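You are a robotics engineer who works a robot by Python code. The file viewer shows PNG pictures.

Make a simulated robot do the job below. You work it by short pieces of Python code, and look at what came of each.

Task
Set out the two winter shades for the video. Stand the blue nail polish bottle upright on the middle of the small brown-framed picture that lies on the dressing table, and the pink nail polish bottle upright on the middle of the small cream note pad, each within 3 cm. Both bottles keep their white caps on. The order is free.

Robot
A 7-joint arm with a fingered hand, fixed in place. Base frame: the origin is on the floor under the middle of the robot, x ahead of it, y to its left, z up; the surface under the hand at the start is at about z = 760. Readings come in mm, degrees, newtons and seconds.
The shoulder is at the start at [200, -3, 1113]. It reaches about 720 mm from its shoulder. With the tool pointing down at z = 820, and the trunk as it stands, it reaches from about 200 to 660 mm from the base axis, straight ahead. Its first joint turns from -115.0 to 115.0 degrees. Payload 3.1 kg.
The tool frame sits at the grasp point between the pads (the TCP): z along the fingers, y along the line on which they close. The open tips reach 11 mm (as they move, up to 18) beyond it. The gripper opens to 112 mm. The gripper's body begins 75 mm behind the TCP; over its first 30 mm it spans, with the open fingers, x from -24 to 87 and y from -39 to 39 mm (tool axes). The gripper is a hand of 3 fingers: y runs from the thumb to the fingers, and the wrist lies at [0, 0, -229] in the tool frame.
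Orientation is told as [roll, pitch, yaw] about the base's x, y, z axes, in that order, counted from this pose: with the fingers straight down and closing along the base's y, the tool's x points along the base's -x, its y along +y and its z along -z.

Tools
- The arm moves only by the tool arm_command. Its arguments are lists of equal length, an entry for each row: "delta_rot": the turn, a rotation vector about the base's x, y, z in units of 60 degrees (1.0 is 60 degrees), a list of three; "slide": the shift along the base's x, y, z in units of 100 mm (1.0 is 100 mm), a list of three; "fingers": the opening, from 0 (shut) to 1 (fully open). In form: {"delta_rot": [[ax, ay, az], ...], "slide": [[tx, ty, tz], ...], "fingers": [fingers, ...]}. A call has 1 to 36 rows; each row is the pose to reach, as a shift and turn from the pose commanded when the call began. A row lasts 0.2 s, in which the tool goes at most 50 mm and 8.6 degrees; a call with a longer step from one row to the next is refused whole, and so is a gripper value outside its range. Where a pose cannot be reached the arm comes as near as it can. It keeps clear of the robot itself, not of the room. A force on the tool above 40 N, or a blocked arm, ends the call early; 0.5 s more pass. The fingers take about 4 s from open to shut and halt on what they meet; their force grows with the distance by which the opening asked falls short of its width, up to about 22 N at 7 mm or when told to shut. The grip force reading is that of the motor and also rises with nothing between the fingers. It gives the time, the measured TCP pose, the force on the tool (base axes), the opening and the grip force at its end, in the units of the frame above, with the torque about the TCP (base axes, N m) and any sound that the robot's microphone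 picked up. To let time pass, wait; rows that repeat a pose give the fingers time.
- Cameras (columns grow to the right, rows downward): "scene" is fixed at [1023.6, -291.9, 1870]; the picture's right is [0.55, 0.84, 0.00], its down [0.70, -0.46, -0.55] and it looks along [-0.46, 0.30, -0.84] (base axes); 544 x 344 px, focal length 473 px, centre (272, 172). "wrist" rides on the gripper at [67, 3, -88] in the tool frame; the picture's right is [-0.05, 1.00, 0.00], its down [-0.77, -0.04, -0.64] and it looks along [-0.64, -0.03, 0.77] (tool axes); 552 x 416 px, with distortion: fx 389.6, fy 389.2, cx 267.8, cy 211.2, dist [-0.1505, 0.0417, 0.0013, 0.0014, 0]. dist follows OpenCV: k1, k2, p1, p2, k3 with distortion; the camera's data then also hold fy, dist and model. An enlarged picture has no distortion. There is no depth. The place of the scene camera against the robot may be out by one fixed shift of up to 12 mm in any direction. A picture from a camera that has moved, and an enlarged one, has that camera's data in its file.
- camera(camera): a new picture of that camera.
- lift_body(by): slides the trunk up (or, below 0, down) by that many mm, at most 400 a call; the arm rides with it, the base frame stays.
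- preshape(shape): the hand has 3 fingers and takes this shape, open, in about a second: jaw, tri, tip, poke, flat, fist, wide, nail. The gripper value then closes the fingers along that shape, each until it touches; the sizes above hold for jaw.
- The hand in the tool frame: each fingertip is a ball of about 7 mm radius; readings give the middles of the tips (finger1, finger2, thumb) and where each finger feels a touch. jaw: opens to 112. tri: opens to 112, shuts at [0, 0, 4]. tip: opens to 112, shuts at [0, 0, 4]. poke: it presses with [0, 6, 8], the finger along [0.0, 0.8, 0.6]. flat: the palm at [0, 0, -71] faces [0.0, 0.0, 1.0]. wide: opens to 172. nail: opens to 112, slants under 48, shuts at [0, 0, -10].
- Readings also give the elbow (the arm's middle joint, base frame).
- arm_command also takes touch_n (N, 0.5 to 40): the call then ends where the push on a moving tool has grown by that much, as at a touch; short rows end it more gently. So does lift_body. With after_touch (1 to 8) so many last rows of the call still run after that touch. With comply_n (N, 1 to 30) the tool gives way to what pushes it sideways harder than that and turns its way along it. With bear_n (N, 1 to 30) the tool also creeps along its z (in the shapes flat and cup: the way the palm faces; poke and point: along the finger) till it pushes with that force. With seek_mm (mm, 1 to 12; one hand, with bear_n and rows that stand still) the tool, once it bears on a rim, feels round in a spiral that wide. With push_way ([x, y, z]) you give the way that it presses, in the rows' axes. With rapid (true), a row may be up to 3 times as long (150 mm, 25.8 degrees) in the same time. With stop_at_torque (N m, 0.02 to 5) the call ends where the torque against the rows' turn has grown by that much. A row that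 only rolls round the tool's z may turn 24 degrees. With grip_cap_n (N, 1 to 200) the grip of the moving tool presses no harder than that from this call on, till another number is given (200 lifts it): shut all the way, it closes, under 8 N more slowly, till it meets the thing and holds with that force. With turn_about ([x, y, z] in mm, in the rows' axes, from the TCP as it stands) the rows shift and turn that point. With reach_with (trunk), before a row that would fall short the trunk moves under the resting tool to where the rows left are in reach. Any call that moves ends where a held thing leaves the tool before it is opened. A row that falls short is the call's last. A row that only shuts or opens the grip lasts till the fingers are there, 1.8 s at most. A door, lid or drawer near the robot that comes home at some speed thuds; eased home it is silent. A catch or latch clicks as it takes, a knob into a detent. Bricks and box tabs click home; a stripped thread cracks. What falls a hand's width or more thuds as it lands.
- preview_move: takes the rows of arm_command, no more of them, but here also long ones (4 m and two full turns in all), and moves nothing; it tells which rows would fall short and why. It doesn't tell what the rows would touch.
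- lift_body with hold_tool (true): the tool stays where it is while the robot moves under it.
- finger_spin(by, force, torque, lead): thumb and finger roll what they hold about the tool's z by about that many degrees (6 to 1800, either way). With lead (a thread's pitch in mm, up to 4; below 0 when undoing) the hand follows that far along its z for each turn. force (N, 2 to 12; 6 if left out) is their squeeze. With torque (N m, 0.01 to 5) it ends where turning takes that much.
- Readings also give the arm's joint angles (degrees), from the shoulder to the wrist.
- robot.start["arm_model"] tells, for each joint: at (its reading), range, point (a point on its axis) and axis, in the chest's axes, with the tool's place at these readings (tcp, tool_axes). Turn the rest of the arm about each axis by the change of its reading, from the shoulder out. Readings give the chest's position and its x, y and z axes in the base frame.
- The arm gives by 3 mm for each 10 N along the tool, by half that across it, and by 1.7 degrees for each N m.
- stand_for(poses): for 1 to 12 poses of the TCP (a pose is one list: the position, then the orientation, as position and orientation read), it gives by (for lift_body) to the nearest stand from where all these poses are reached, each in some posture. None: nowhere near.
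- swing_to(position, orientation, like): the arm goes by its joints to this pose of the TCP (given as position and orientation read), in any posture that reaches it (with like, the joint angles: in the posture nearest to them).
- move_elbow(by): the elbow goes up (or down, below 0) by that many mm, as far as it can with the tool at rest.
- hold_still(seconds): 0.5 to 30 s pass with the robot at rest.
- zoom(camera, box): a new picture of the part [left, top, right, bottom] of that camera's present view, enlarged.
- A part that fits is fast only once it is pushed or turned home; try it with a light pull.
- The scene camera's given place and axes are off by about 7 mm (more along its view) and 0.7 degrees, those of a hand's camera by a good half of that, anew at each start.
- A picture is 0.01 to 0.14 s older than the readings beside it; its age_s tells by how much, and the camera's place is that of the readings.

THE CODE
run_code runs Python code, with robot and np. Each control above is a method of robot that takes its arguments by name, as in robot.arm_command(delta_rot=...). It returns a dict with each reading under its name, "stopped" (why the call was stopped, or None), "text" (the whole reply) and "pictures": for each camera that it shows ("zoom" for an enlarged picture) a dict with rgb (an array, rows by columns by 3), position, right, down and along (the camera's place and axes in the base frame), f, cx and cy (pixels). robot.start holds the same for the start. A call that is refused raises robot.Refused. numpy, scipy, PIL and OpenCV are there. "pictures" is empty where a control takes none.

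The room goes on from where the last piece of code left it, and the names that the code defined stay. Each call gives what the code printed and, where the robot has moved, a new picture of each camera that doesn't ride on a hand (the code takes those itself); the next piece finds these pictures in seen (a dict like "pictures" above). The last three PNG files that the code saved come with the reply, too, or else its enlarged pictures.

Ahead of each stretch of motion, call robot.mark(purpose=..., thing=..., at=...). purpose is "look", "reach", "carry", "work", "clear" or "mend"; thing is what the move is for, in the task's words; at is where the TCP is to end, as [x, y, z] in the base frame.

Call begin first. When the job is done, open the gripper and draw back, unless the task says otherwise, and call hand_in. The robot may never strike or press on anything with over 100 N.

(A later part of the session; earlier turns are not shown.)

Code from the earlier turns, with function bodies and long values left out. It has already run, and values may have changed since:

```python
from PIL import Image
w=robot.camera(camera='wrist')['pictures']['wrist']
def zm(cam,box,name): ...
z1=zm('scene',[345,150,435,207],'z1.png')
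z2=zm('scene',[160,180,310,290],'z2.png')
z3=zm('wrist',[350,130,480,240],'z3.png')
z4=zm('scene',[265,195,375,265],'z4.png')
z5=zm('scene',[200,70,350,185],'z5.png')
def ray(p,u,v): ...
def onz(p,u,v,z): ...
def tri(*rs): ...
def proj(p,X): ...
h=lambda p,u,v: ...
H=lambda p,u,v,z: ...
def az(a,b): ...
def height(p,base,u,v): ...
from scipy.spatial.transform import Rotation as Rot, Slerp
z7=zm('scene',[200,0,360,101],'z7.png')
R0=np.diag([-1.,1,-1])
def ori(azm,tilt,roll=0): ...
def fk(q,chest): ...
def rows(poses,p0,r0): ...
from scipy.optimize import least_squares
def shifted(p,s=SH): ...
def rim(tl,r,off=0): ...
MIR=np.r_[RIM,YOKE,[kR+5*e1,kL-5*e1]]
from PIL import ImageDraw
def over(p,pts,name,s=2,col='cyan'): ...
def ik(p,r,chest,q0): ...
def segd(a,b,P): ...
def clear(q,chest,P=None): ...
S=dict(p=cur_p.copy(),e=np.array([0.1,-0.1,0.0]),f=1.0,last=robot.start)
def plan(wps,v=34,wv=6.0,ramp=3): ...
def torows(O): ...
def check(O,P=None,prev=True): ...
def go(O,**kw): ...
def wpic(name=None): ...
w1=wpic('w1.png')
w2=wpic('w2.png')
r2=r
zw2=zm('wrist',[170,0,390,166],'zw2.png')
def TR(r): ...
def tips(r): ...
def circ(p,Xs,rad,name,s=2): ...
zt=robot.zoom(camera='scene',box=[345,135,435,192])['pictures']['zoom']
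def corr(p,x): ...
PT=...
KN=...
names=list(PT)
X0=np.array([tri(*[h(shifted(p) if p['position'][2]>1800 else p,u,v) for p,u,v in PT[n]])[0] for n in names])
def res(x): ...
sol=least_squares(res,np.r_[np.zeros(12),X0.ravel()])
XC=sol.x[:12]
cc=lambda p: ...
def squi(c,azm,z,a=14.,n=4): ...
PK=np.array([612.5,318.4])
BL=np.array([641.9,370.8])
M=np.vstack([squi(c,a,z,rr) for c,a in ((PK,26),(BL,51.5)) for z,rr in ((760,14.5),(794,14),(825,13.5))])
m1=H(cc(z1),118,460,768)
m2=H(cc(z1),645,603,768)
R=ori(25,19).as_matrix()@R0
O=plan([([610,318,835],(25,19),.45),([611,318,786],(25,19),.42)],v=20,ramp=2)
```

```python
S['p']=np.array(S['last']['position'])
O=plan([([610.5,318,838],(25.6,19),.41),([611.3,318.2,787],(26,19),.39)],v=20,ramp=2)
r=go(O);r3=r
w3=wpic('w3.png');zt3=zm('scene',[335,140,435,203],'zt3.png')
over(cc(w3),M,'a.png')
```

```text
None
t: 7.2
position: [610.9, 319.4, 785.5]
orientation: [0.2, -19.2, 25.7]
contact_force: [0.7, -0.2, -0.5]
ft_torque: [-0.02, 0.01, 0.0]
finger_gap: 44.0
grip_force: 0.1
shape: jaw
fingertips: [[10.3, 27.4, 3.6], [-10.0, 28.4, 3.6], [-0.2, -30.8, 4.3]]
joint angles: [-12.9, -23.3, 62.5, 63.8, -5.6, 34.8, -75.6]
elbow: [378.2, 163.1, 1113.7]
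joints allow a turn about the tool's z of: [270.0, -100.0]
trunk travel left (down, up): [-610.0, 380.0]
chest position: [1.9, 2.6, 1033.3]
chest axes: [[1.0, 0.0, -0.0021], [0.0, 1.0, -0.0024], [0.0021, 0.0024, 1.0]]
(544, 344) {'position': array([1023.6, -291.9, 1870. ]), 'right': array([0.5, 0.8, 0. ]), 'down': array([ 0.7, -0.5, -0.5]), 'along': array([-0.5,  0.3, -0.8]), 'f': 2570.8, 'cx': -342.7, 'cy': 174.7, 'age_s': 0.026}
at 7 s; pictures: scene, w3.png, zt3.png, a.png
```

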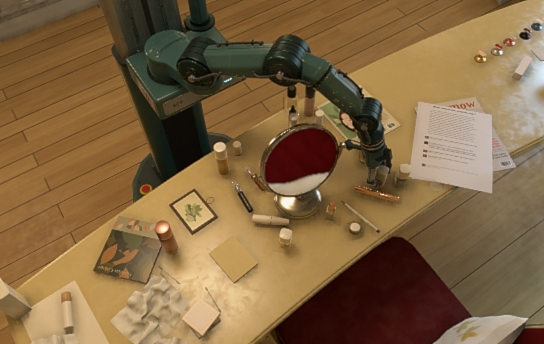

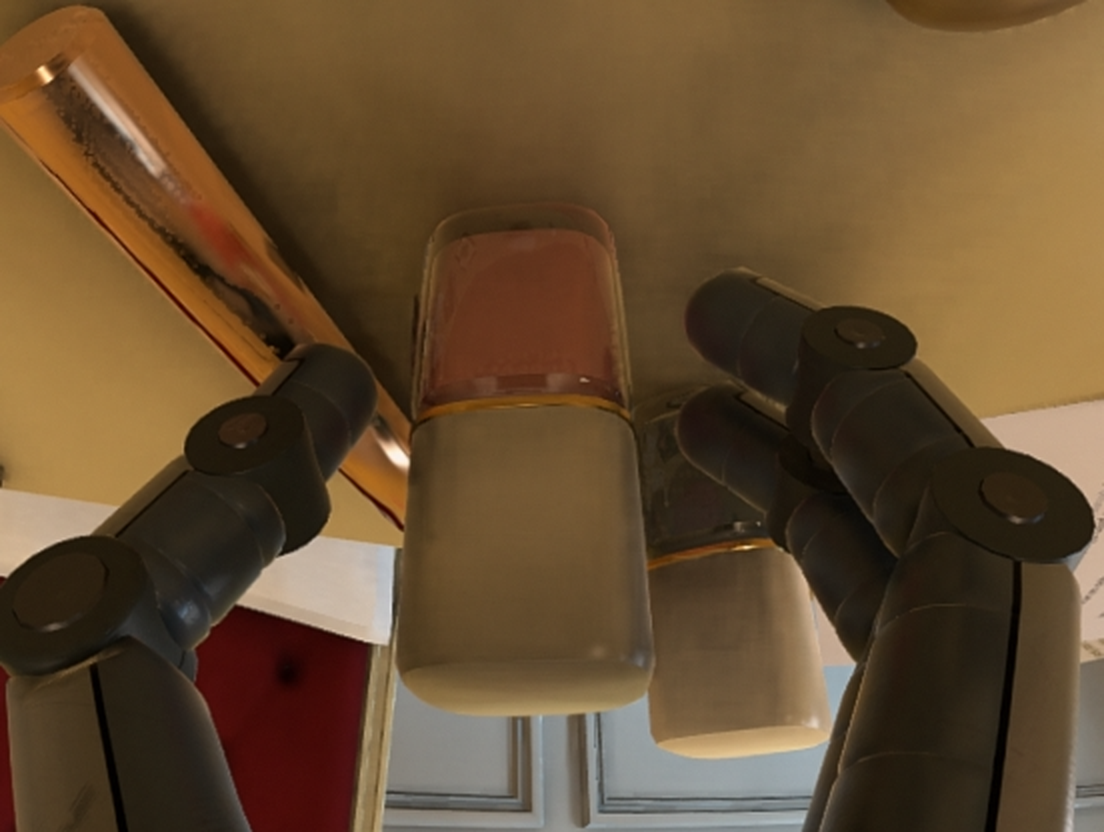

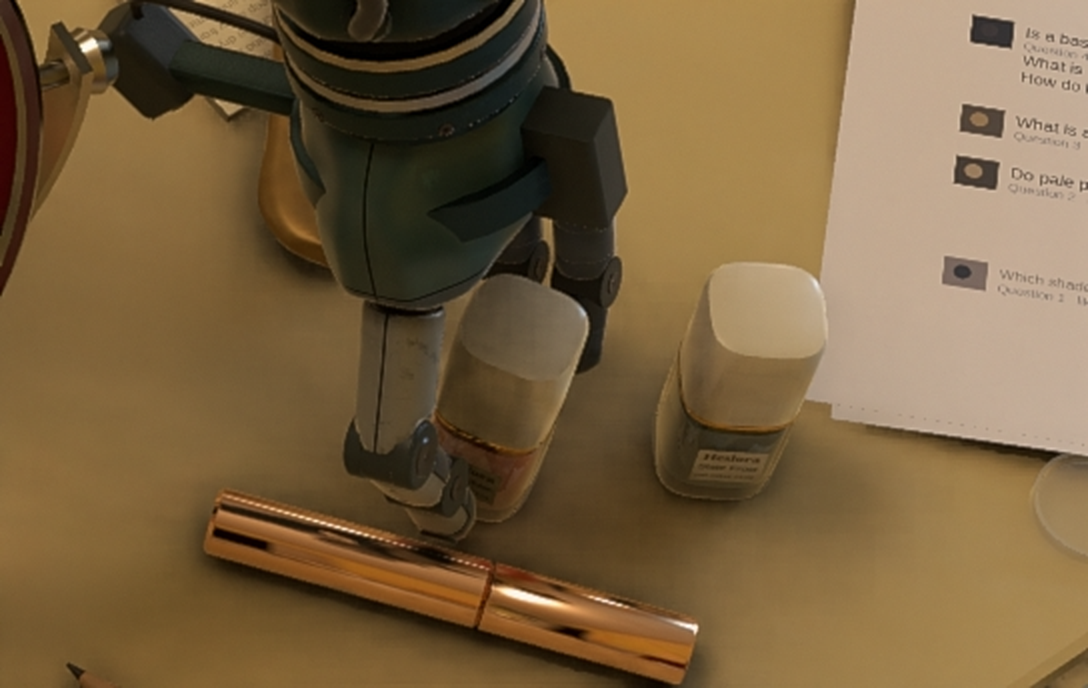

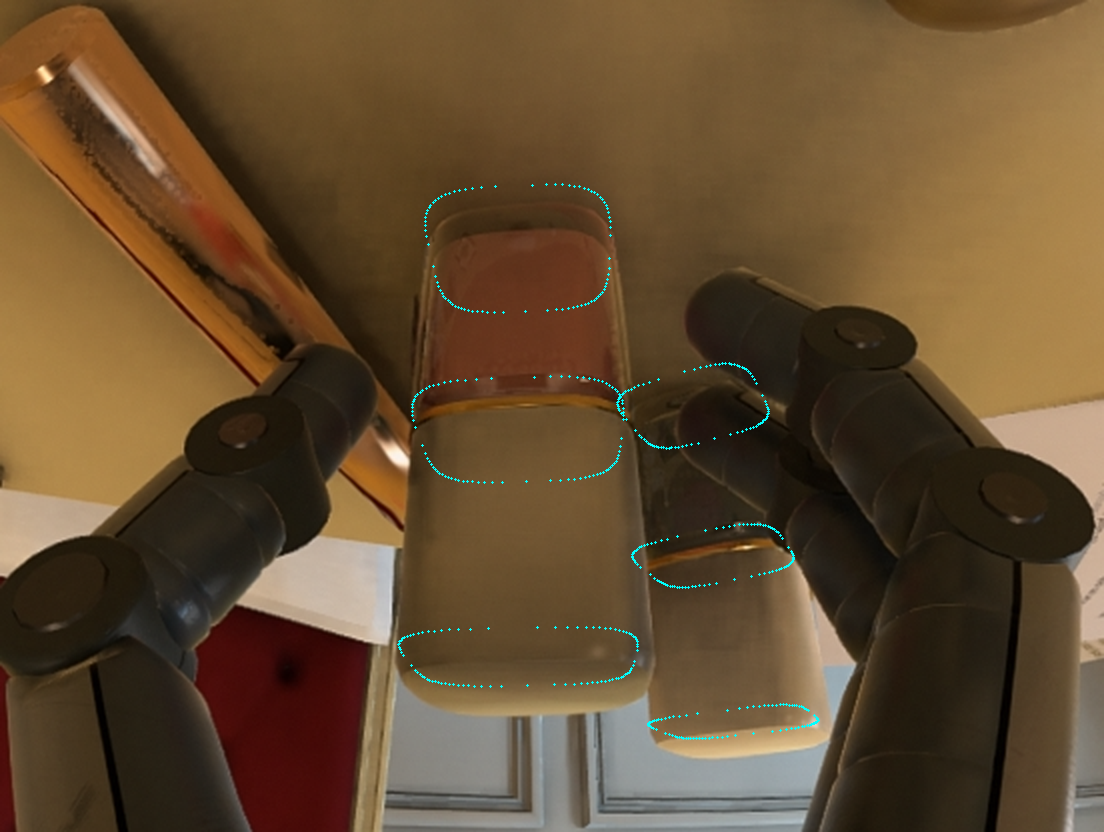

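```python
def grip(f,n=1,**kw):
    O=np.array([np.r_[S['p'],S['e'],f]]*n);return go(O,**kw)
r=grip(0.0,grip_cap_n=10);r4=r
w4=wpic('w4.png');zt4=zm('scene',[335,140,435,203],'zt4.png')
```

```text
None
t: 8.5
position: [611.0, 319.3, 785.6]
orientation: [0.1, -19.2, 25.7]
contact_force: [0.7, -0.6, -0.1]
mean force: [0.02, -0.18, 0.02]
ft_torque: [0.0, 0.0, 0.01]
finger_gap: 24.7
grip_force: 10.2
shape: jaw
fingertips: [[10.0, 19.2, 4.5], [-10.5, 18.4, 4.5], [-0.1, -18.8, 3.2]]
touch: [[7.5, 14.0, 5.0], [-8.2, 13.7, 4.0], [0.1, -13.7, 3.1]]
joint angles: [-12.9, -23.3, 62.5, 63.8, -5.6, 34.8, -75.6]
elbow: [378.2, 163.1, 1113.7]
joints allow a turn about the tool's z of: [270.0, -100.0]
trunk travel left (down, up): [-610.0, 380.0]
chest position: [2.0, 2.6, 1033.3]
chest axes: [[1.0, 0.0, -0.0021], [0.0, 1.0, -0.0025], [0.0021, 0.0025, 1.0]]
(544, 344) {'position': array([1023.6, -291.9, 1870. ]), 'right': array([0.5, 0.8, 0. ]), 'down': array([ 0.7, -0.5, -0.5]), 'along': array([-0.5,  0.3, -0.8]), 'f': 2570.8, 'cx': -342.7, 'cy': 174.7, 'age_s': 0.049}
at 9 s; pictures: scene, w4.png, zt4.png
```

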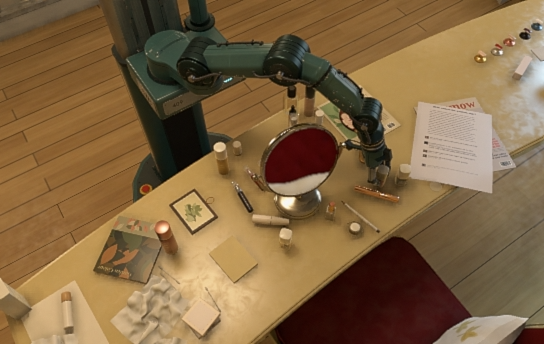

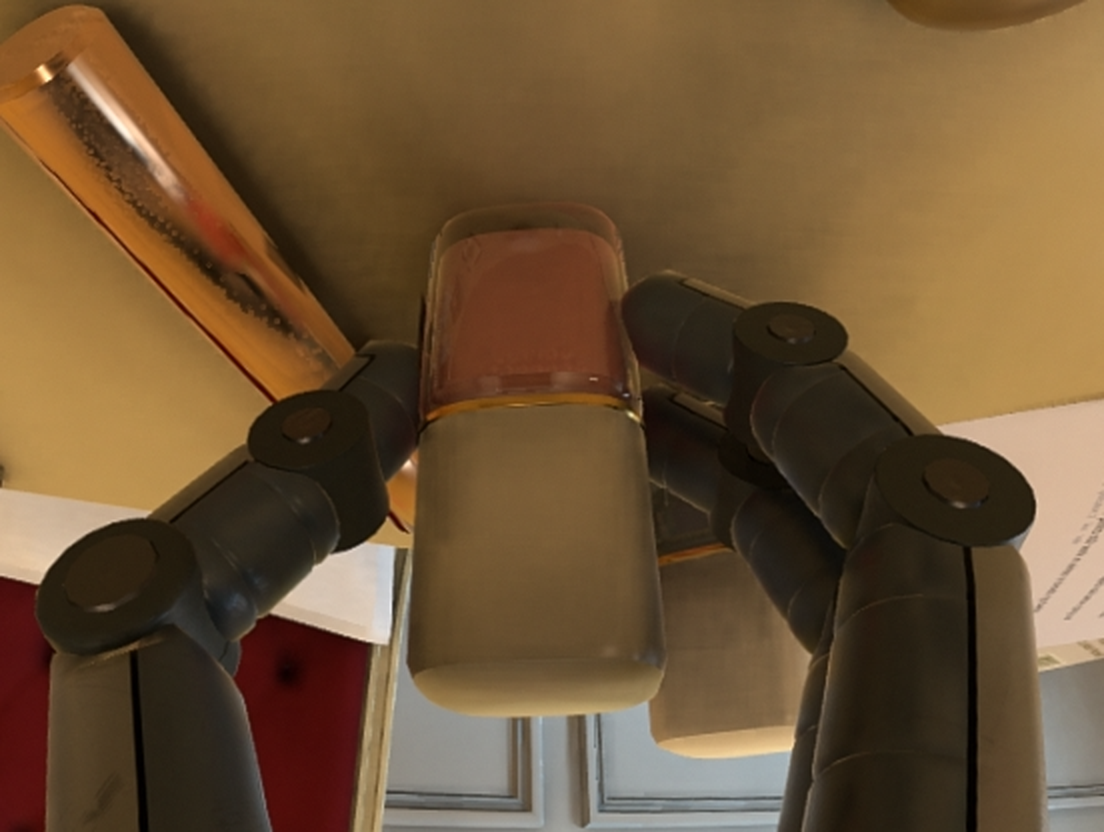

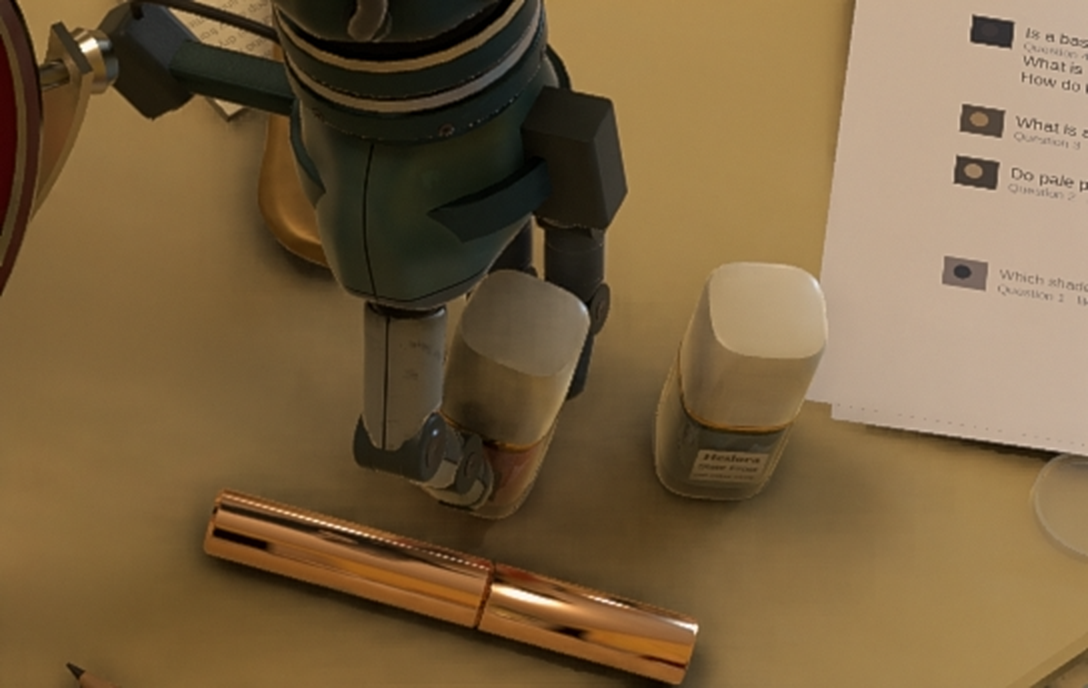

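```python
Z2=cc(z2)
padc=np.array([H(Z2,u,v,767) for u,v in [(528,345),(381,458),(539,640),(687,522)]]);PAD=padc.mean(0)
frc=np.array([H(Z2,u,v,766) for u,v in [(292,52),(132,154),(277,341),(439,231)]]);FR=frc.mean(0)
print(padc,PAD,frc,FR)
def cyl(c,rad,top):
    t=np.linspace(0,2*np.pi,16);return np.vstack([np.c_[c[0]+rad*np.cos(t),c[1]+rad*np.sin(t),0*t+z] for z in np.linspace(765,top,8)])
Z5=cc(z5)
obs=[(H(Z5,748,260,760),16,895),(H(Z5,640,255,760),30,880),(H(Z5,237,600,760),18,872),(H(Z2,150,430,760),21,886),(H(Z2,857,410,760),19,826),(H(Z5,811,258,850),15,860),(H(Z5,655,275,860),15,880)]
print(obs)
ALL=np.vstack([MIR]+[cyl(*o) for o in obs])
O=plan([([609,318,835],(26,19),0),([565,305,960],(24,19),0),([480,225,1050],(18,19),0),([438,105,1075],(8,19),0),([455,-30,1045],(-2,19),0),([535,-118,940],(-8,19),0),([PAD[0]-3,PAD[1],860],(-8,19),0),([PAD[0]-1,PAD[1],812],(-8,19),0)],v=38)
check(O,ALL)
print([round(segd(o[:3]-[0,0,25],o[:3]+[0,0,40],ALL)) for o in O])
```

```text
[[ 525.   -97.4  767. ]
 [ 534.5 -172.   767. ]
 [ 634.4 -158.8  767. ]
 [ 625.9  -85.2  767. ]] [ 580.  -128.4  767. ] [[ 346.8 -109.7  766. ]
 [ 353.1 -190.8  766. ]
 [ 465.2 -181.6  766. ]
 [ 458.7 -100.9  766. ]] [ 406.  -145.8  766. ]
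[(array([304.7, 308.1, 760. ]), 16, 895), (array([271.1, 264.7, 760. ]), 30, 880), (array([336.9, -12.7, 760. ]), 18, 872), (array([ 468.3, -242.8,  760. ]), 21, 886), (array([621.6,  -0.5, 760. ]), 19, 826), (array([378.7, 283.9, 850. ]), 15, 860), (array([352.7, 212.7, 860. ]), 15, 880)]
[611.2 318.2 796.5  26.   19. ] [-13. -23.  62.  63.  -6.  37. -76.] 0 [143.  77.  91.  72.  87.]
[610.4 318.1 815.3  26.   19. ] [-13. -23.  59.  63.  -5.  39. -76.] 0 [152.  86.  99.  76.  80.]
[608.1 317.9 843.6  26.   19. ] [-13. -23.  55.  64.  -5.  42. -76.] 0 [165. 101. 113.  81.  68.]
[599.9 316.  880.4  25.7  19. ] [-13. -24.  49.  66.  -5.  46. -76.] 0 [185. 124. 133.  86.  61.]
[586.9 312.4 915.7  25.1  19. ] [-12. -26.  43.  69.  -5.  50. -74.] 0 [206. 149. 155.  87.  74.]
[570.7 307.2 949.5  24.3  19. ] [-12. -27.  36.  72.  -6.  54. -73.] 0 [206. 174. 179.  85.  85.]
[551.4 297.6 980.4  23.3  19. ] [-11. -29.  29.  76.  -6.  57. -71.] 0 [205. 199. 201.  82.  97.]
[ 529.4  280.9 1006.1   22.    19. ] [-10. -31.  22.  81.  -7.  59. -68.] 0 [205. 219. 220.  85. 109.]
[ 507.1  259.6 1027.9   20.5   19. ] [ -9. -33.  14.  87.  -8.  61. -66.] 0 [204. 236. 236.  76. 123.]
[ 485.8  234.  1045.7   18.7   19. ] [ -7. -34.   6.  93.  -8.  64. -65.] 0 [203. 250. 250.  69. 136.]
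[ 467.8  203.1 1058.    16.2   19. ] [ -5. -36.  -1.  98.  -9.  66. -63.] 0 [202. 261. 261.  63. 145.]
[ 452.6  169.8 1067.1   13.4   19. ] [ -3. -36.  -8. 103.  -9.  68. -62.] 0 [201. 270. 270.  62. 154.]
[ 441.5  134.2 1073.2   10.4   19. ] [  1. -36. -13. 107.  -9.  69. -63.] 0 [201. 278. 278.  62. 161.]
[ 438.1   96.7 1074.8    7.4   19. ] [  5. -36. -17. 110.  -8.  70. -65.] 0 [201. 281. 281.  62. 163.]
[ 440.3   59.2 1070.8    4.5   19. ] [ 12. -38. -18. 112.  -7.  69. -67.] 0 [203. 280. 280.  61. 162.]
[ 444.6   22.5 1062.9    1.8   19. ] [ 19. -39. -18. 114.  -6.  66. -70.] 0 [207. 277. 277.  65. 162.]
[ 450.9  -13.1 1051.9   -0.8   19. ] [ 24. -37. -17. 115.  -5.  63. -74.] 0 [211. 273. 273.  74. 162.]
[ 461.1  -45.8 1036.2   -3.1   19. ] [ 29. -36. -14. 117.  -4.  59. -78.] 0 [217. 266. 266.  85. 161.]
[ 478.2  -71.9 1014.9   -5.1   19. ] [ 32. -34.  -8. 117.  -3.  53. -82.] 0 [221. 253. 253.  94. 153.]
[498.  -93.  990.6  -6.6  19. ] [ 34. -32.  -2. 116.  -2.  47. -84.] 0 [223. 237. 237.  90. 145.]
[ 518.7 -109.4  963.7   -7.7   19. ] [ 35. -31.   6. 114.  -2.  41. -85.] 0 [225. 219. 219.  95. 136.]
[ 539.2 -119.4  933.6   -8.    19. ] [ 35. -29.  14. 112.  -1.  35. -87.] 0 [225. 200. 200. 105. 120.]
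[ 560.2 -125.1  902.7   -8.    19. ] [ 35. -28.  22. 109.  -1.  31. -88.] 0 [225. 182. 182. 111. 105.]
[ 575.7 -128.2  868.6   -8.    19. ] [ 34. -27.  29. 106.  -1.  26. -88.] 0 [224. 163. 163. 114. 102.]
[ 578.2 -128.4  840.3   -8.    19. ] [ 34. -27.  34. 106.  -1.  21. -88.] 0 [224. 149. 149. 111. 106.]
[ 578.9 -128.4  821.5   -8.    19. ] [ 34. -27.  37. 106.  -1.  17. -88.] 0 [224. 137. 137. 109. 108.]
[ 579.  -128.4  812.    -8.    19. ] [ 34. -27.  39. 106.  -2.  16. -88.] 0 [224. 131. 131. 108. 108.]
every row is in reach
fingertips at the last pose, as now bent (base frame): [[573.0, -108.0, 805.0], [592.0, -110.0, 812.0], [577.0, -147.0, 809.0]]
[147, 139, 128, 109, 97, 86, 75, 70, 67, 58, 53, 52, 53, 51, 49, 52, 62, 75, 78, 80, 93, 107, 120, 118, 116, 116, 116]
at 9 s; pictures: scene
```

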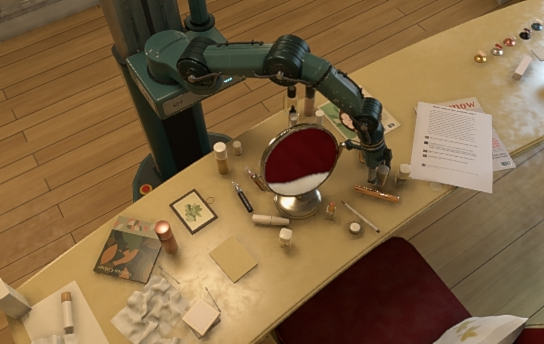

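```python
O=plan([([609,319,835],(26,19),0),([572,314,965],(24,19),0),([502,238,1072],(18,19),0),([468,105,1110],(8,19),0),([482,-30,1075],(-2,19),0),([548,-120,950],(-8,19),0),([PAD[0]-3,PAD[1],860],(-8,19),0),([PAD[0]-1,PAD[1],810],(-8,19),0)],v=38)
check(O,ALL)
print(len(O),[round(segd(o[:3]-[0,0,25],o[:3]+[0,0,40],ALL)) for o in O])
```

```text
[611.2 318.5 796.4  26.   19. ] [-13. -23.  62.  63.  -6.  37. -76.] 0 [143.  77.  91.  72.  87.]
[610.4 318.8 815.2  26.   19. ] [-13. -23.  59.  63.  -5.  39. -76.] 0 [151.  86. 100.  76.  80.]
[608.2 319.  843.3  26.   19. ] [-13. -23.  55.  64.  -5.  42. -76.] 0 [164. 101. 114.  82.  69.]
[601.4 318.4 880.2  25.7  19. ] [-13. -24.  50.  65.  -5.  47. -76.] 0 [183. 125. 135.  88.  63.]
[590.7 317.1 916.2  25.1  19. ] [-13. -25.  44.  66.  -5.  51. -75.] 0 [204. 150. 159.  92.  75.]
[577.6 315.  951.3  24.3  19. ] [-13. -25.  39.  67.  -6.  56. -73.] 0 [207. 176. 185.  95.  89.]
[562.3 309.7 985.1  23.4  19. ] [-14. -26.  33.  68.  -6.  61. -72.] 0 [207. 202. 211.  95. 104.]
[ 544.5  295.2 1014.8   22.2   19. ] [-13. -27.  26.  72.  -6.  64. -70.] 0 [207. 224. 231.  99. 116.]
[ 526.3  275.3 1040.8   20.7   19. ] [-12. -29.  20.  76.  -7.  67. -69.] 0 [206. 245. 249.  94. 128.]
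[ 508.9  250.8 1063.4   19.    19. ] [-10. -30.  13.  80.  -7.  70. -68.] 0 [205. 262. 265.  87. 140.]
[ 494.5  220.9 1080.9   16.7   19. ] [ -8. -31.   6.  84.  -7.  72. -67.] 0 [203. 276. 277.  80. 150.]
[ 482.7  187.9 1094.3   14.2   19. ] [ -6. -31.   1.  87.  -7.  75. -67.] 0 [202. 287. 287.  75. 159.]
[ 473.5  152.8 1104.2   11.6   19. ] [ -3. -31.  -4.  90.  -7.  76. -68.] 0 [201. 296. 296.  73. 167.]
[ 468.4  116.1 1109.6    8.8   19. ] [  1. -30.  -8.  93.  -7.  77. -70.] 0 [201. 301. 301.  73. 172.]
[ 468.7   78.6 1108.2    6.    19. ] [  6. -29. -11.  96.  -6.  77. -72.] 0 [201. 301. 301.  73. 173.]
[ 471.4   41.8 1101.2    3.3   19. ] [ 11. -28. -12.  99.  -5.  75. -75.] 0 [202. 298. 298.  75. 171.]
[ 475.6    6.  1090.5    0.6   19. ] [ 15. -27. -12. 102.  -4.  72. -78.] 0 [204. 293. 293.  81. 170.]
[ 481.6  -28.1 1076.    -1.9   19. ] [ 20. -26. -11. 104.  -3.  68. -82.] 0 [208. 287. 287.  90. 169.]
[ 492.3  -57.4 1055.2   -3.9   19. ] [ 24. -25.  -8. 107.  -2.  63. -85.] 0 [211. 276. 276.  97. 163.]
[ 506.9  -80.9 1029.9   -5.6   19. ] [ 26. -24.  -4. 108.  -1.  57. -87.] 0 [214. 260. 260. 104. 153.]
[ 522.8 -100.1 1001.8   -6.9   19. ] [ 28. -23.   2. 109.  -1.  50. -88.] 0 [216. 243. 243. 102. 144.]
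[ 538.7 -114.5  971.    -7.8   19. ] [ 29. -22.   8. 109.  -0.  44. -89.] 0 [217. 224. 224. 106. 136.]
[ 553.3 -122.   937.3   -8.    19. ] [ 30. -21.  15. 109.   0.  37. -90.] 0 [218. 203. 203. 112. 117.]
[ 567.2 -126.2  902.6   -8.    19. ] [ 30. -21.  22. 108.   0.  31. -91.] 0 [218. 182. 182. 115. 104.]
[ 576.4 -128.3  866.3   -8.    19. ] [ 30. -21.  29. 107.   0.  25. -91.] 0 [218. 162. 162. 114. 102.]
[ 578.2 -128.4  838.2   -8.    19. ] [ 30. -21.  34. 108.   0.  20. -91.] 0 [218. 148. 148. 111. 106.]
[ 578.9 -128.4  819.4   -8.    19. ] [ 30. -21.  37. 108.   1.  16. -91.] 0 [218. 136. 136. 108. 108.]
[ 579.  -128.4  810.    -8.    19. ] [ 30. -21.  39. 108.   1.  15. -91.] 0 [218. 130. 130. 107. 108.]
every row is in reach
fingertips at the last pose, as now bent (base frame): [[573.0, -108.0, 803.0], [592.0, -110.0, 810.0], [577.0, -147.0, 807.0]]
28 [147, 140, 129, 111, 102, 96, 88, 84, 83, 73, 63, 55, 51, 50, 50, 54, 62, 73, 84, 88, 90, 102, 114, 124, 118, 116, 116, 116]
at 9 s; pictures: scene
```

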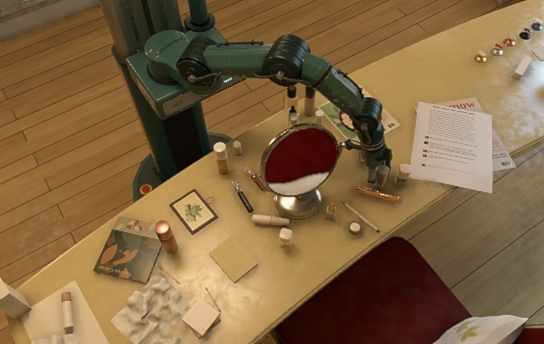

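```python
robot.mark(purpose='carry',thing='pink nail polish bottle',at=[579,-128,791])
r=go(O);r5=r
w5=wpic('w5.png');zt5=zm('scene',[160,190,310,290],'zt5.png')
```

```text
None
t: 15.2
position: [578.7, -126.9, 810.6]
orientation: [0.0, -19.1, -8.0]
contact_force: [0.0, -0.5, -0.3]
ft_torque: [-0.02, 0.0, 0.01]
finger_gap: 24.9
grip_force: 10.3
shape: jaw
fingertips: [[10.0, 19.2, 4.5], [-10.5, 18.4, 4.5], [-0.1, -18.8, 3.2]]
touch: [[8.8, 13.6, 5.0], [-7.2, 14.3, 4.3], [0.4, -14.6, 3.2]]
joint angles: [29.6, -21.2, 37.8, 108.9, 0.4, 14.0, -90.8]
elbow: [349.0, -92.2, 1198.9]
joints allow a turn about the tool's z of: [290.0, -90.0]
trunk travel left (down, up): [-610.0, 380.0]
chest position: [2.8, -0.2, 1033.4]
chest axes: [[1.0, 0.0, -0.0018], [0.0, 1.0, -0.0002], [0.0018, 0.0002, 1.0]]
(544, 344) {'position': array([1023.6, -291.9, 1870. ]), 'right': array([0.5, 0.8, 0. ]), 'down': array([ 0.7, -0.5, -0.5]), 'along': array([-0.5,  0.3, -0.8]), 'f': 1625.6, 'cx': 399.3, 'cy': -61.9, 'age_s': 0.043}
at 15 s; pictures: scene, w5.png, zt5.png
```

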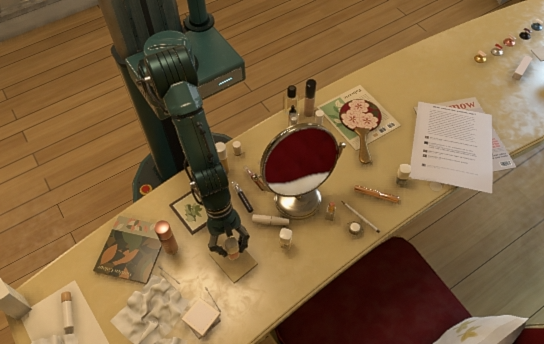

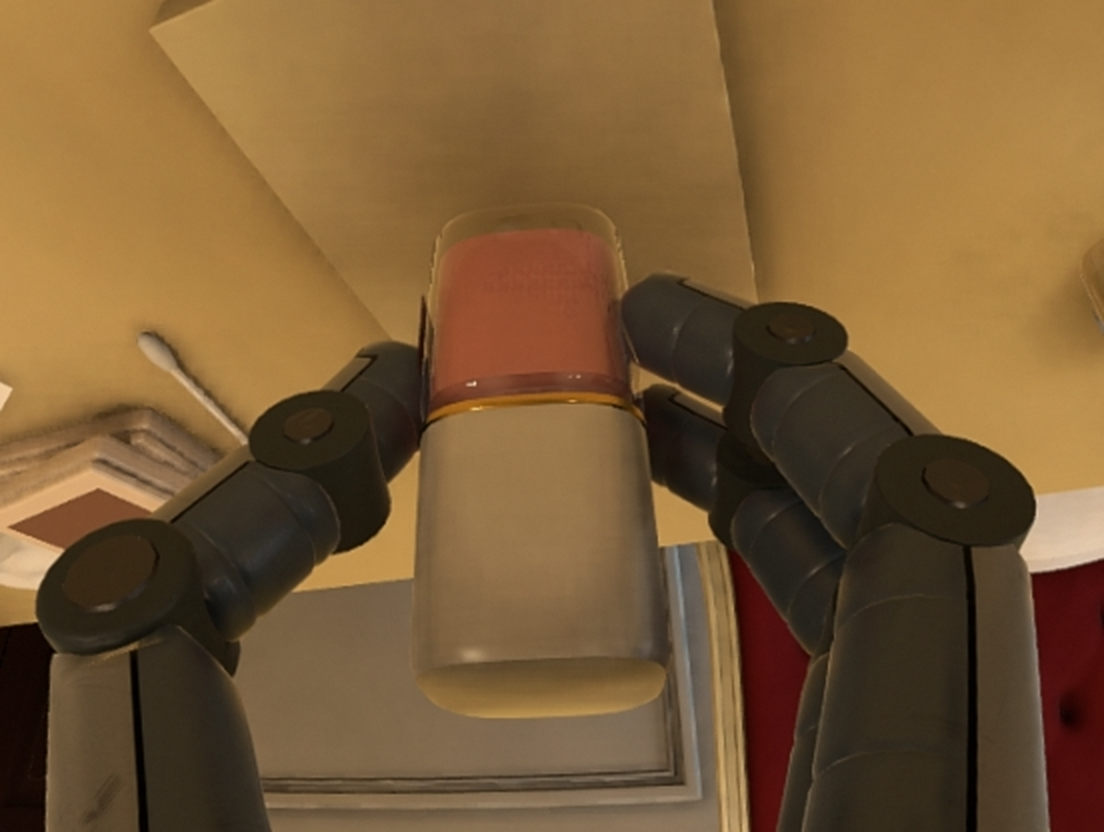

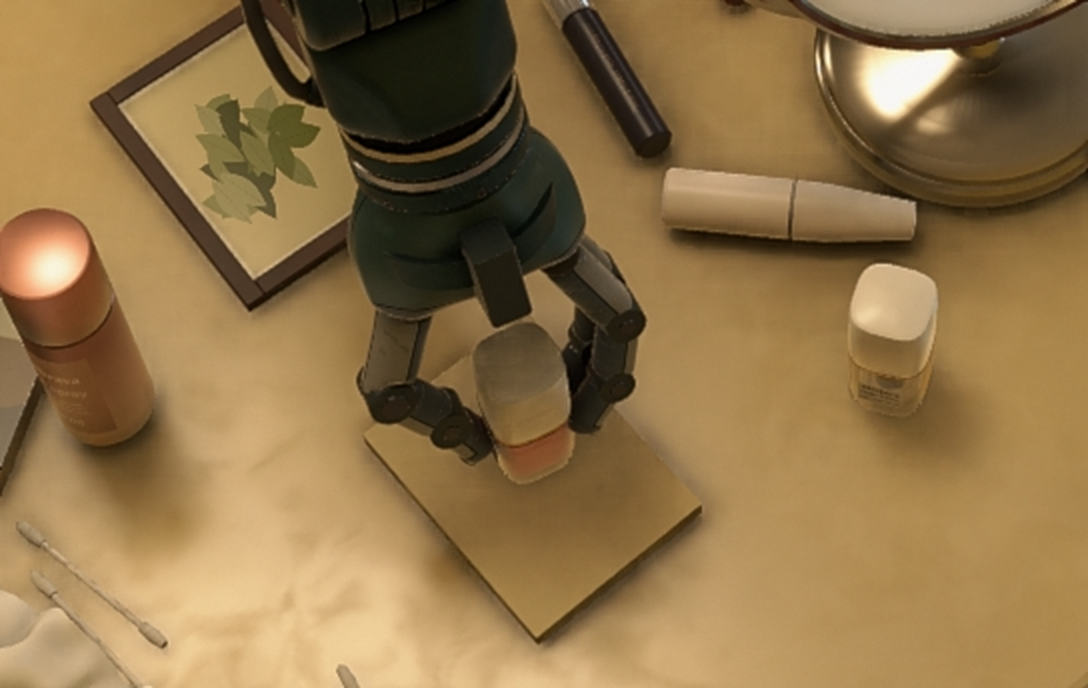

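```python
print(tri(h(cc(w5),151,31),h(Z2,381,458)))
def down(xy,zs,f=0.,**kw):
    O=np.array([np.r_[xy,z,S['e'],f] for z in zs]);return go(O,**kw)
r=down([579.3,-129.3],[805,800,796,794,792.5,791,789.5,788,786.5,785],touch_n=2.5);r6=r
w6=wpic('w6.png');zt6=zm('scene',[190,220,290,290],'zt6.png')
```

```text
(array([ 535.9, -173.1,  771.5]), [0.9, 0.9])
stopped in row 6: the force on the tool changed by as much as was asked; the commanded pose now lies on the row's line, as far along as the tool got
t: 16.9
position: [577.7, -128.5, 794.4]
orientation: [0.0, -19.1, -8.0]
contact_force: [0.3, 0.1, -1.2]
ft_torque: [0.01, 0.0, -0.01]
finger_gap: 24.1
grip_force: 10.4
shape: jaw
fingertips: [[9.9, 18.7, 3.7], [-10.0, 17.9, 4.1], [0.7, -18.8, 4.1]]
touch: [[7.4, 14.0, 3.9], [-7.6, 13.7, 4.6], [0.3, -13.4, 3.8]]
joint angles: [29.9, -21.4, 40.9, 108.3, 0.8, 11.6, -91.2]
elbow: [359.6, -93.1, 1189.4]
joints allow a turn about the tool's z of: [300.0, -90.0]
trunk travel left (down, up): [-610.0, 380.0]
chest position: [2.8, -0.2, 1033.4]
chest axes: [[1.0, 0.0, -0.0018], [0.0, 1.0, -0.0002], [0.0018, 0.0002, 1.0]]
stopped in row 6: the force on the tool changed by as much as was asked; the commanded pose now lies on the row's line, as far along as the tool got
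(544, 344) {'position': array([1023.6, -291.9, 1870. ]), 'right': array([0.5, 0.8, 0. ]), 'down': array([ 0.7, -0.5, -0.5]), 'along': array([-0.5,  0.3, -0.8]), 'f': 2322.3, 'cx': 429.3, 'cy': -235.9, 'age_s': 0.04}
at 17 s; pictures: scene, w6.png, zt6.png
```

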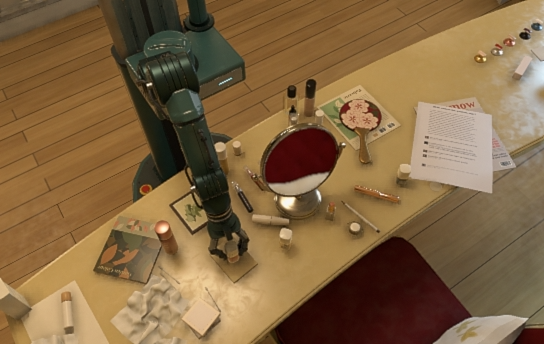

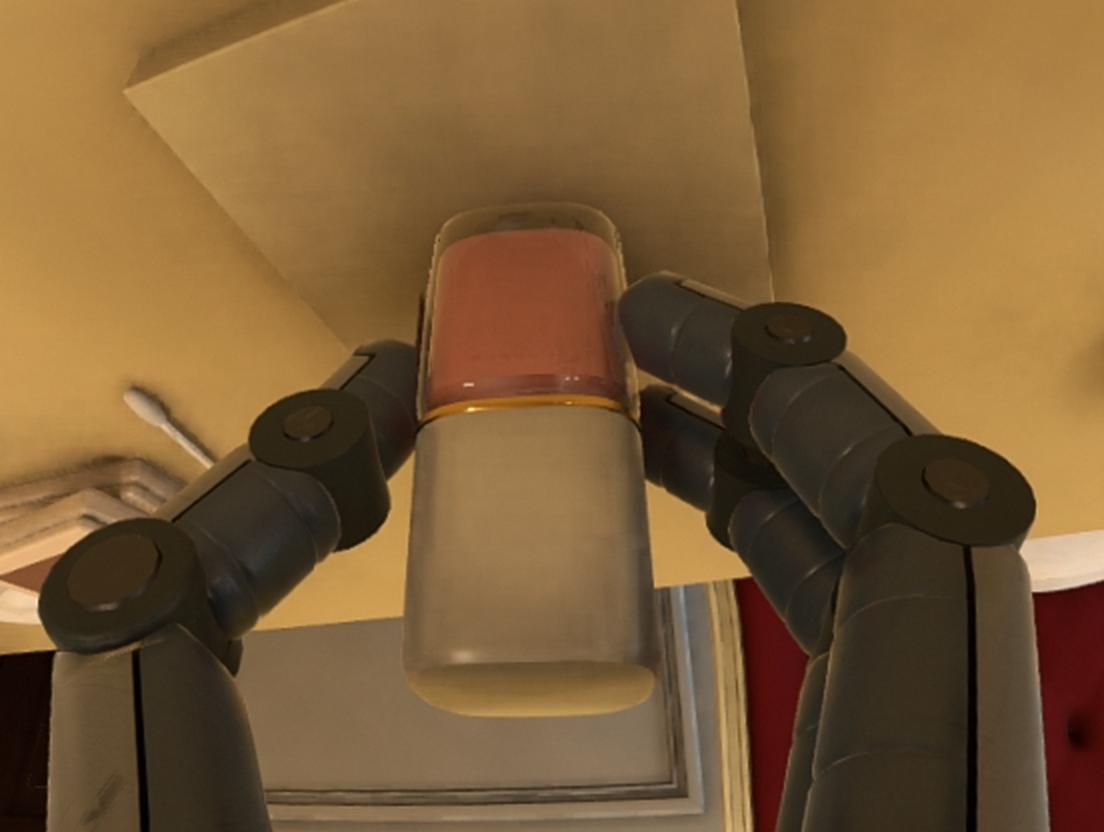

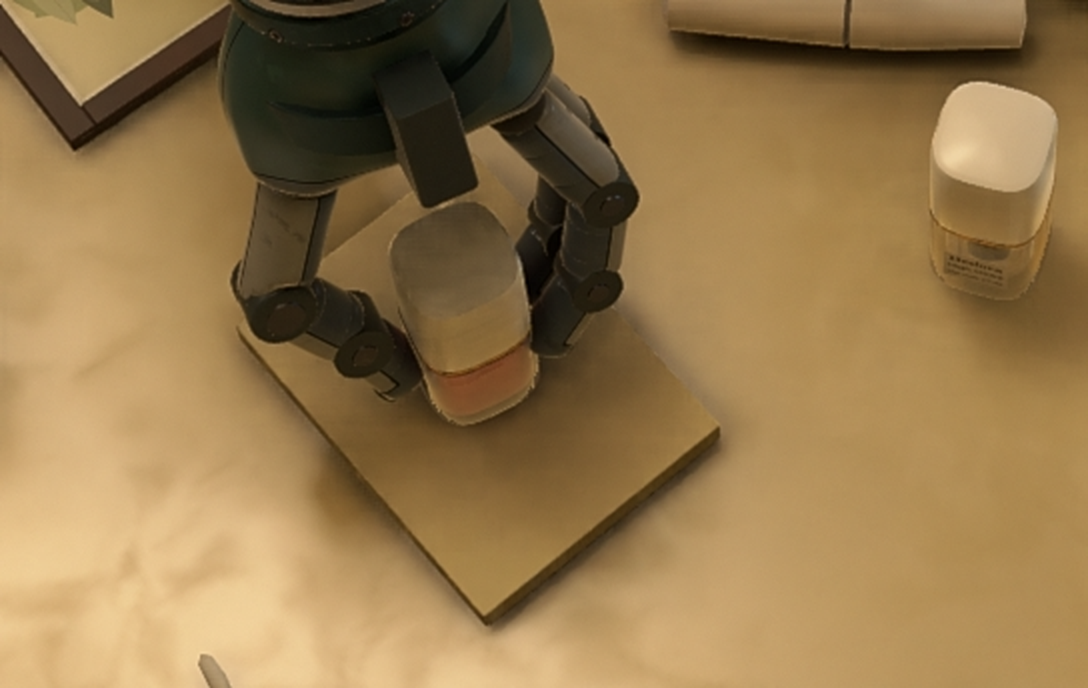

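```python
robot.mark(purpose='clear',thing='pink nail polish bottle',at=[570,-127,870])
r=grip(0.45)
w7=wpic('w7.png')
O=plan([([572,-127.5,860],(-8,19),.45),([545,-118,955],(-6,19),.45),([484,-30,1068],(3,20),.45),([472,105,1098],(15,22),.45),([515,250,1058],(28,24),.45),([590,345,960],(40,26),.45),([630,362,868],(43,27),.45)],v=40)
check(O,ALL)
ch=np.array(r['chest position'])
for a,t in [(46,27),(43,27),(43,26),(40,27)]:
    q,e=ik(np.array([640,370,789]),ori(a,t),ch,np.array([-15,-22,62,55,0,40,-95.]));print(a,t,q,round(e,1),clear(q,ch))
```

```text
None
t: 18.2
position: [578.0, -128.6, 794.1]
orientation: [0.1, -19.1, -8.0]
contact_force: [0.4, -0.6, 0.7]
mean force: [-0.08, -0.15, 0.26]
ft_torque: [0.05, -0.01, 0.02]
finger_gap: 49.4
grip_force: 0.1
shape: jaw
fingertips: [[10.5, 30.9, 3.7], [-9.7, 30.3, 4.3], [0.7, -33.1, 3.7]]
joint angles: [29.9, -21.4, 41.0, 108.2, 0.8, 11.6, -91.3]
elbow: [359.5, -98.5, 1188.2]
joints allow a turn about the tool's z of: [300.0, -90.0]
trunk travel left (down, up): [-610.0, 380.0]
chest position: [2.7, -0.2, 1033.4]
chest axes: [[1.0, 0.0, -0.0018], [0.0, 1.0, -0.0002], [0.0018, 0.0002, 1.0]]
[ 577.4 -128.5  804.    -8.    19.1] [ 30. -21.  39. 109.   0.  13. -91.] 0 [218. 126. 126. 107. 108.]
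[ 576.2 -128.3  823.2   -8.    19. ] [ 30. -21.  36. 109.   0.  16. -91.] 0 [218. 139. 139. 108. 108.]
[ 573.  -127.7  851.9   -8.    19. ] [ 30. -21.  30. 110.   0.  21. -90.] 0 [218. 154. 154. 110. 103.]
[ 566.3 -126.1  889.6   -7.7   19. ] [ 30. -22.  23. 110.   0.  28. -91.] 0 [218. 174. 174. 112. 102.]
[ 555.4 -122.4  926.3   -6.9   19. ] [ 30. -22.  17. 110.   0.  35. -91.] 0 [219. 196. 196. 111. 113.]
[ 542.2 -116.4  961.9   -5.7   19. ] [ 30. -23.  10. 109.   1.  42. -92.] 0 [219. 220. 220. 107. 133.]
[ 526.5 -103.   994.2   -4.1   19.1] [ 30. -24.   3. 109.   1.  48. -92.] 0 [218. 240. 240. 101. 145.]
[ 510.   -83.6 1023.    -2.2   19.3] [ 28. -25.  -3. 109.   0.  54. -91.] 0 [216. 257. 257. 103. 154.]
[ 494.7  -59.2 1048.4    0.2   19.6] [ 26. -27.  -8. 108.  -0.  60. -89.] 0 [214. 273. 273.  95. 162.]
[ 483.7  -28.7 1068.6    3.1   20. ] [ 22. -28. -11. 107.  -1.  65. -87.] 0 [210. 283. 283.  85. 166.]
[ 478.4    7.1 1081.7    6.4   20.5] [ 18. -30. -13. 105.  -2.  67. -84.] 0 [206. 286. 286.  72. 164.]
[ 474.7   44.2 1091.1    9.7   21.1] [ 13. -31. -13. 103.  -3.  69. -81.] 0 [203. 288. 288.  64. 162.]
[ 472.4   82.1 1096.8   13.    21.7] [  8. -33. -12. 101.  -4.  70. -78.] 0 [201. 289. 289.  61. 160.]
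[ 472.7  120.5 1097.4   16.4   22.2] [  4. -34. -10.  99.  -5.  69. -76.] 0 [200. 287. 287.  61. 157.]
[ 479.5  157.8 1091.5   19.6   22.7] [  0. -34.  -6.  97.  -6.  67. -74.] 0 [200. 279. 279.  61. 148.]
[ 490.7  193.2 1081.5   22.6   23.2] [ -2. -34.  -1.  94.  -6.  65. -74.] 0 [201. 269. 269.  65. 137.]
[ 504.3  226.8 1068.7   25.6   23.6] [ -5. -34.   5.  90.  -6.  62. -75.] 0 [201. 257. 257.  74. 126.]
[ 519.3  258.7 1053.4   29.    24.2] [ -7. -33.  12.  86.  -5.  59. -77.] 0 [202. 245. 245.  87. 116.]
[ 536.5  287.1 1034.1   32.3   24.7] [ -8. -32.  19.  81.  -4.  56. -80.] 0 [203. 230. 230. 102. 107.]
[ 555.   311.9 1011.4   35.4   25.1] [-10. -31.  26.  76.  -3.  53. -84.] 0 [204. 212. 215. 110.  98.]
[574.1 332.6 985.2  38.2  25.6] [-11. -29.  34.  70.  -1.  51. -88.] 0 [204. 191. 197. 118.  92.]
[592.9 346.7 954.9  40.3  26.1] [-12. -27.  41.  65.   1.  48. -92.] 0 [205. 167. 177. 124.  87.]
[609.2 355.9 921.3  41.8  26.5] [-12. -25.  48.  60.   2.  45. -95.] 0 [189. 142. 156. 123.  72.]
[620.  360.3 895.   42.5  26.8] [-13. -24.  54.  57.   4.  43. -98.] 0 [170. 123. 141. 119.  70.]
[626.8 361.8 877.   42.9  26.9] [-13. -23.  57.  55.   4.  42. -99.] 0 [158. 110. 131. 114.  74.]
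[630. 362. 868.  43.  27.] [ -13.  -23.   59.   54.    5.   41. -100.] 0 [152. 104. 126. 111.  77.]
every row is in reach
fingertips at the last pose, as now bent (base frame): [[605.0, 380.0, 859.0], [618.0, 392.0, 869.0], [655.0, 339.0, 864.0]]
46 27 [ -15.8  -19.1   74.1   43.2    8.4   36.6 -106.7] 0.0 [115.6  63.7  87.6  86.8 116.2]
43 27 [ -16.5  -18.9   73.4   44.7    5.9   35.4 -101.7] 0.0 [119.1  68.3  90.1  89.1 118.7]
43 26 [ -17.9  -17.1   74.3   42.2    5.7   37.9 -101.7] 0.0 [118.6  69.3  93.5  92.4 118.4]
40 27 [-17.3 -18.4  72.8  45.9   3.3  34.5 -96.5] 0.0 [122.5  73.   93.   91.9 121.4]
at 18 s; pictures: scene, w7.png
```

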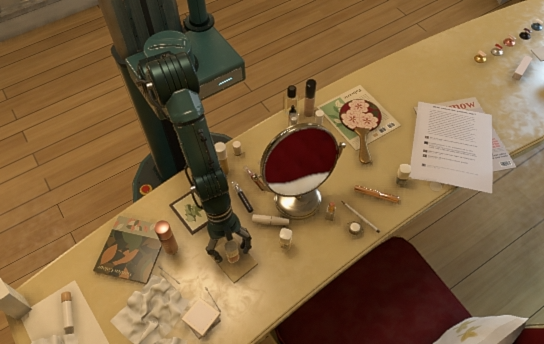

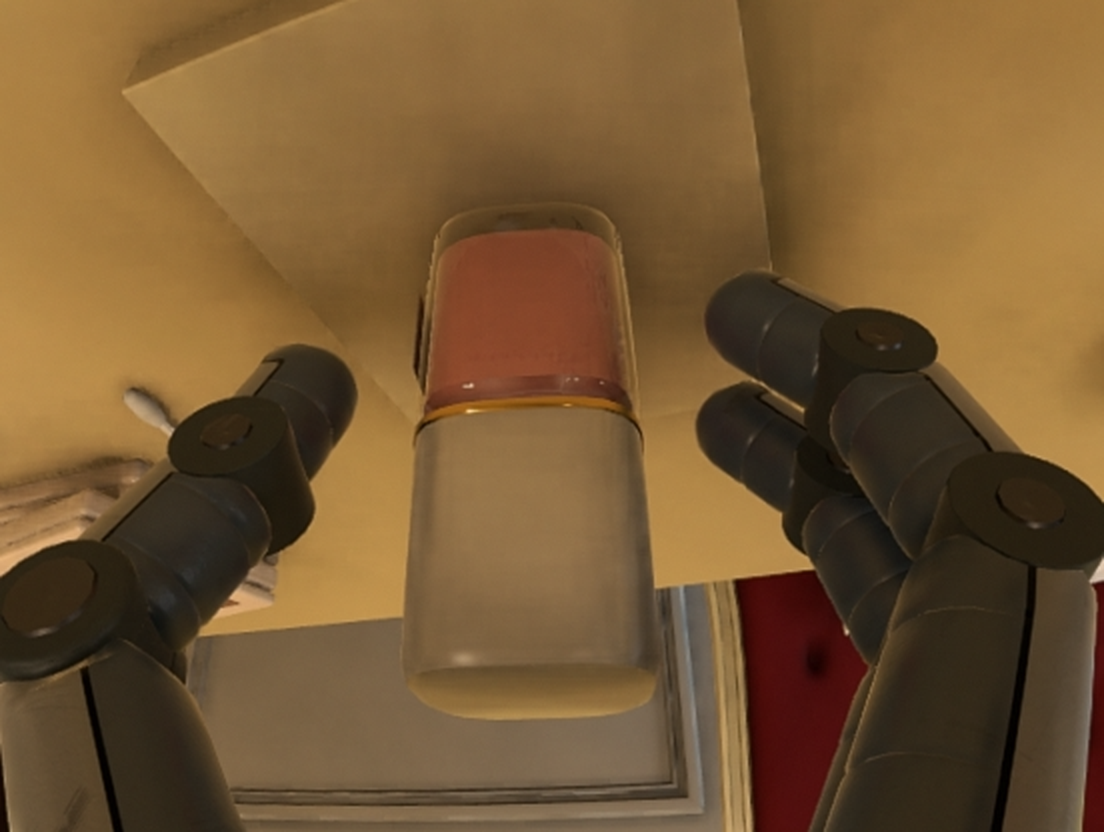

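```python
O=plan([([570,-127,870],(-8,19),.45)],v=40,ramp=1);r=go(O)
assert r['stopped'] is None
robot.mark(purpose='reach',thing='blue nail polish bottle',at=[640,370,786])
O=plan([([545,-118,955],(-6,19),.45),([484,-30,1070],(3,20),.45),([472,105,1102],(15,22),.45),([515,250,1060],(28,24),.45),([590,345,960],(40,25.5),.45),([632,364,866],(44,26),.45)],v=40,ramp=2)
print(len(O));r=go(O);r8=r
w8=wpic('w8.png');zt8=zm('scene',[270,70,470,200],'zt8.png')
M=np.vstack([squi(BL,51.5,z,rr) for z,rr in ((762,14.5),(796,14.3),(827,14))])
over(cc(w8),M,'a.png')
```

```text
None
t: 19.3
position: [570.6, -125.8, 869.8]
orientation: [0.0, -19.1, -8.0]
contact_force: [0.5, 0.4, 0.6]
ft_torque: [-0.02, -0.02, 0.02]
finger_gap: 49.5
grip_force: 0.1
shape: jaw
fingertips: [[10.5, 30.9, 3.7], [-9.7, 30.3, 4.3], [0.7, -33.1, 3.7]]
joint angles: [29.9, -21.6, 26.9, 109.6, 0.2, 24.2, -90.4]
elbow: [315.9, -87.2, 1227.8]
joints allow a turn about the tool's z of: [290.0, -90.0]
trunk travel left (down, up): [-610.0, 380.0]
chest position: [2.6, -0.1, 1033.4]
chest axes: [[1.0, 0.0, -0.0017], [0.0, 1.0, -0.0002], [0.0017, 0.0002, 1.0]]
23
None
t: 24.7
position: [632.7, 365.2, 865.8]
orientation: [0.3, -25.8, 43.5]
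contact_force: [0.0, -0.2, -0.1]
ft_torque: [0.02, 0.03, 0.02]
finger_gap: 49.6
grip_force: 0.0
shape: jaw
fingertips: [[10.5, 30.9, 3.7], [-9.7, 30.3, 4.3], [0.7, -33.1, 3.7]]
joint angles: [-14.0, -21.4, 60.3, 50.1, 5.5, 44.1, -101.2]
elbow: [373.4, 161.7, 1123.1]
joints allow a turn about the tool's z of: [280.0, -70.0]
trunk travel left (down, up): [-610.0, 380.0]
chest position: [0.3, 1.4, 1032.8]
chest axes: [[1.0, 0.0, -0.002], [0.0, 1.0, -0.0025], [0.002, 0.0025, 1.0]]
(544, 344) {'position': array([1023.6, -291.9, 1870. ]), 'right': array([0.5, 0.8, 0. ]), 'down': array([ 0.7, -0.5, -0.5]), 'along': array([-0.5,  0.3, -0.8]), 'f': 1250.5, 'cx': 12.7, 'cy': 269.9, 'age_s': 0.049}
at 25 s; pictures: scene, w8.png, zt8.png, a.png
```

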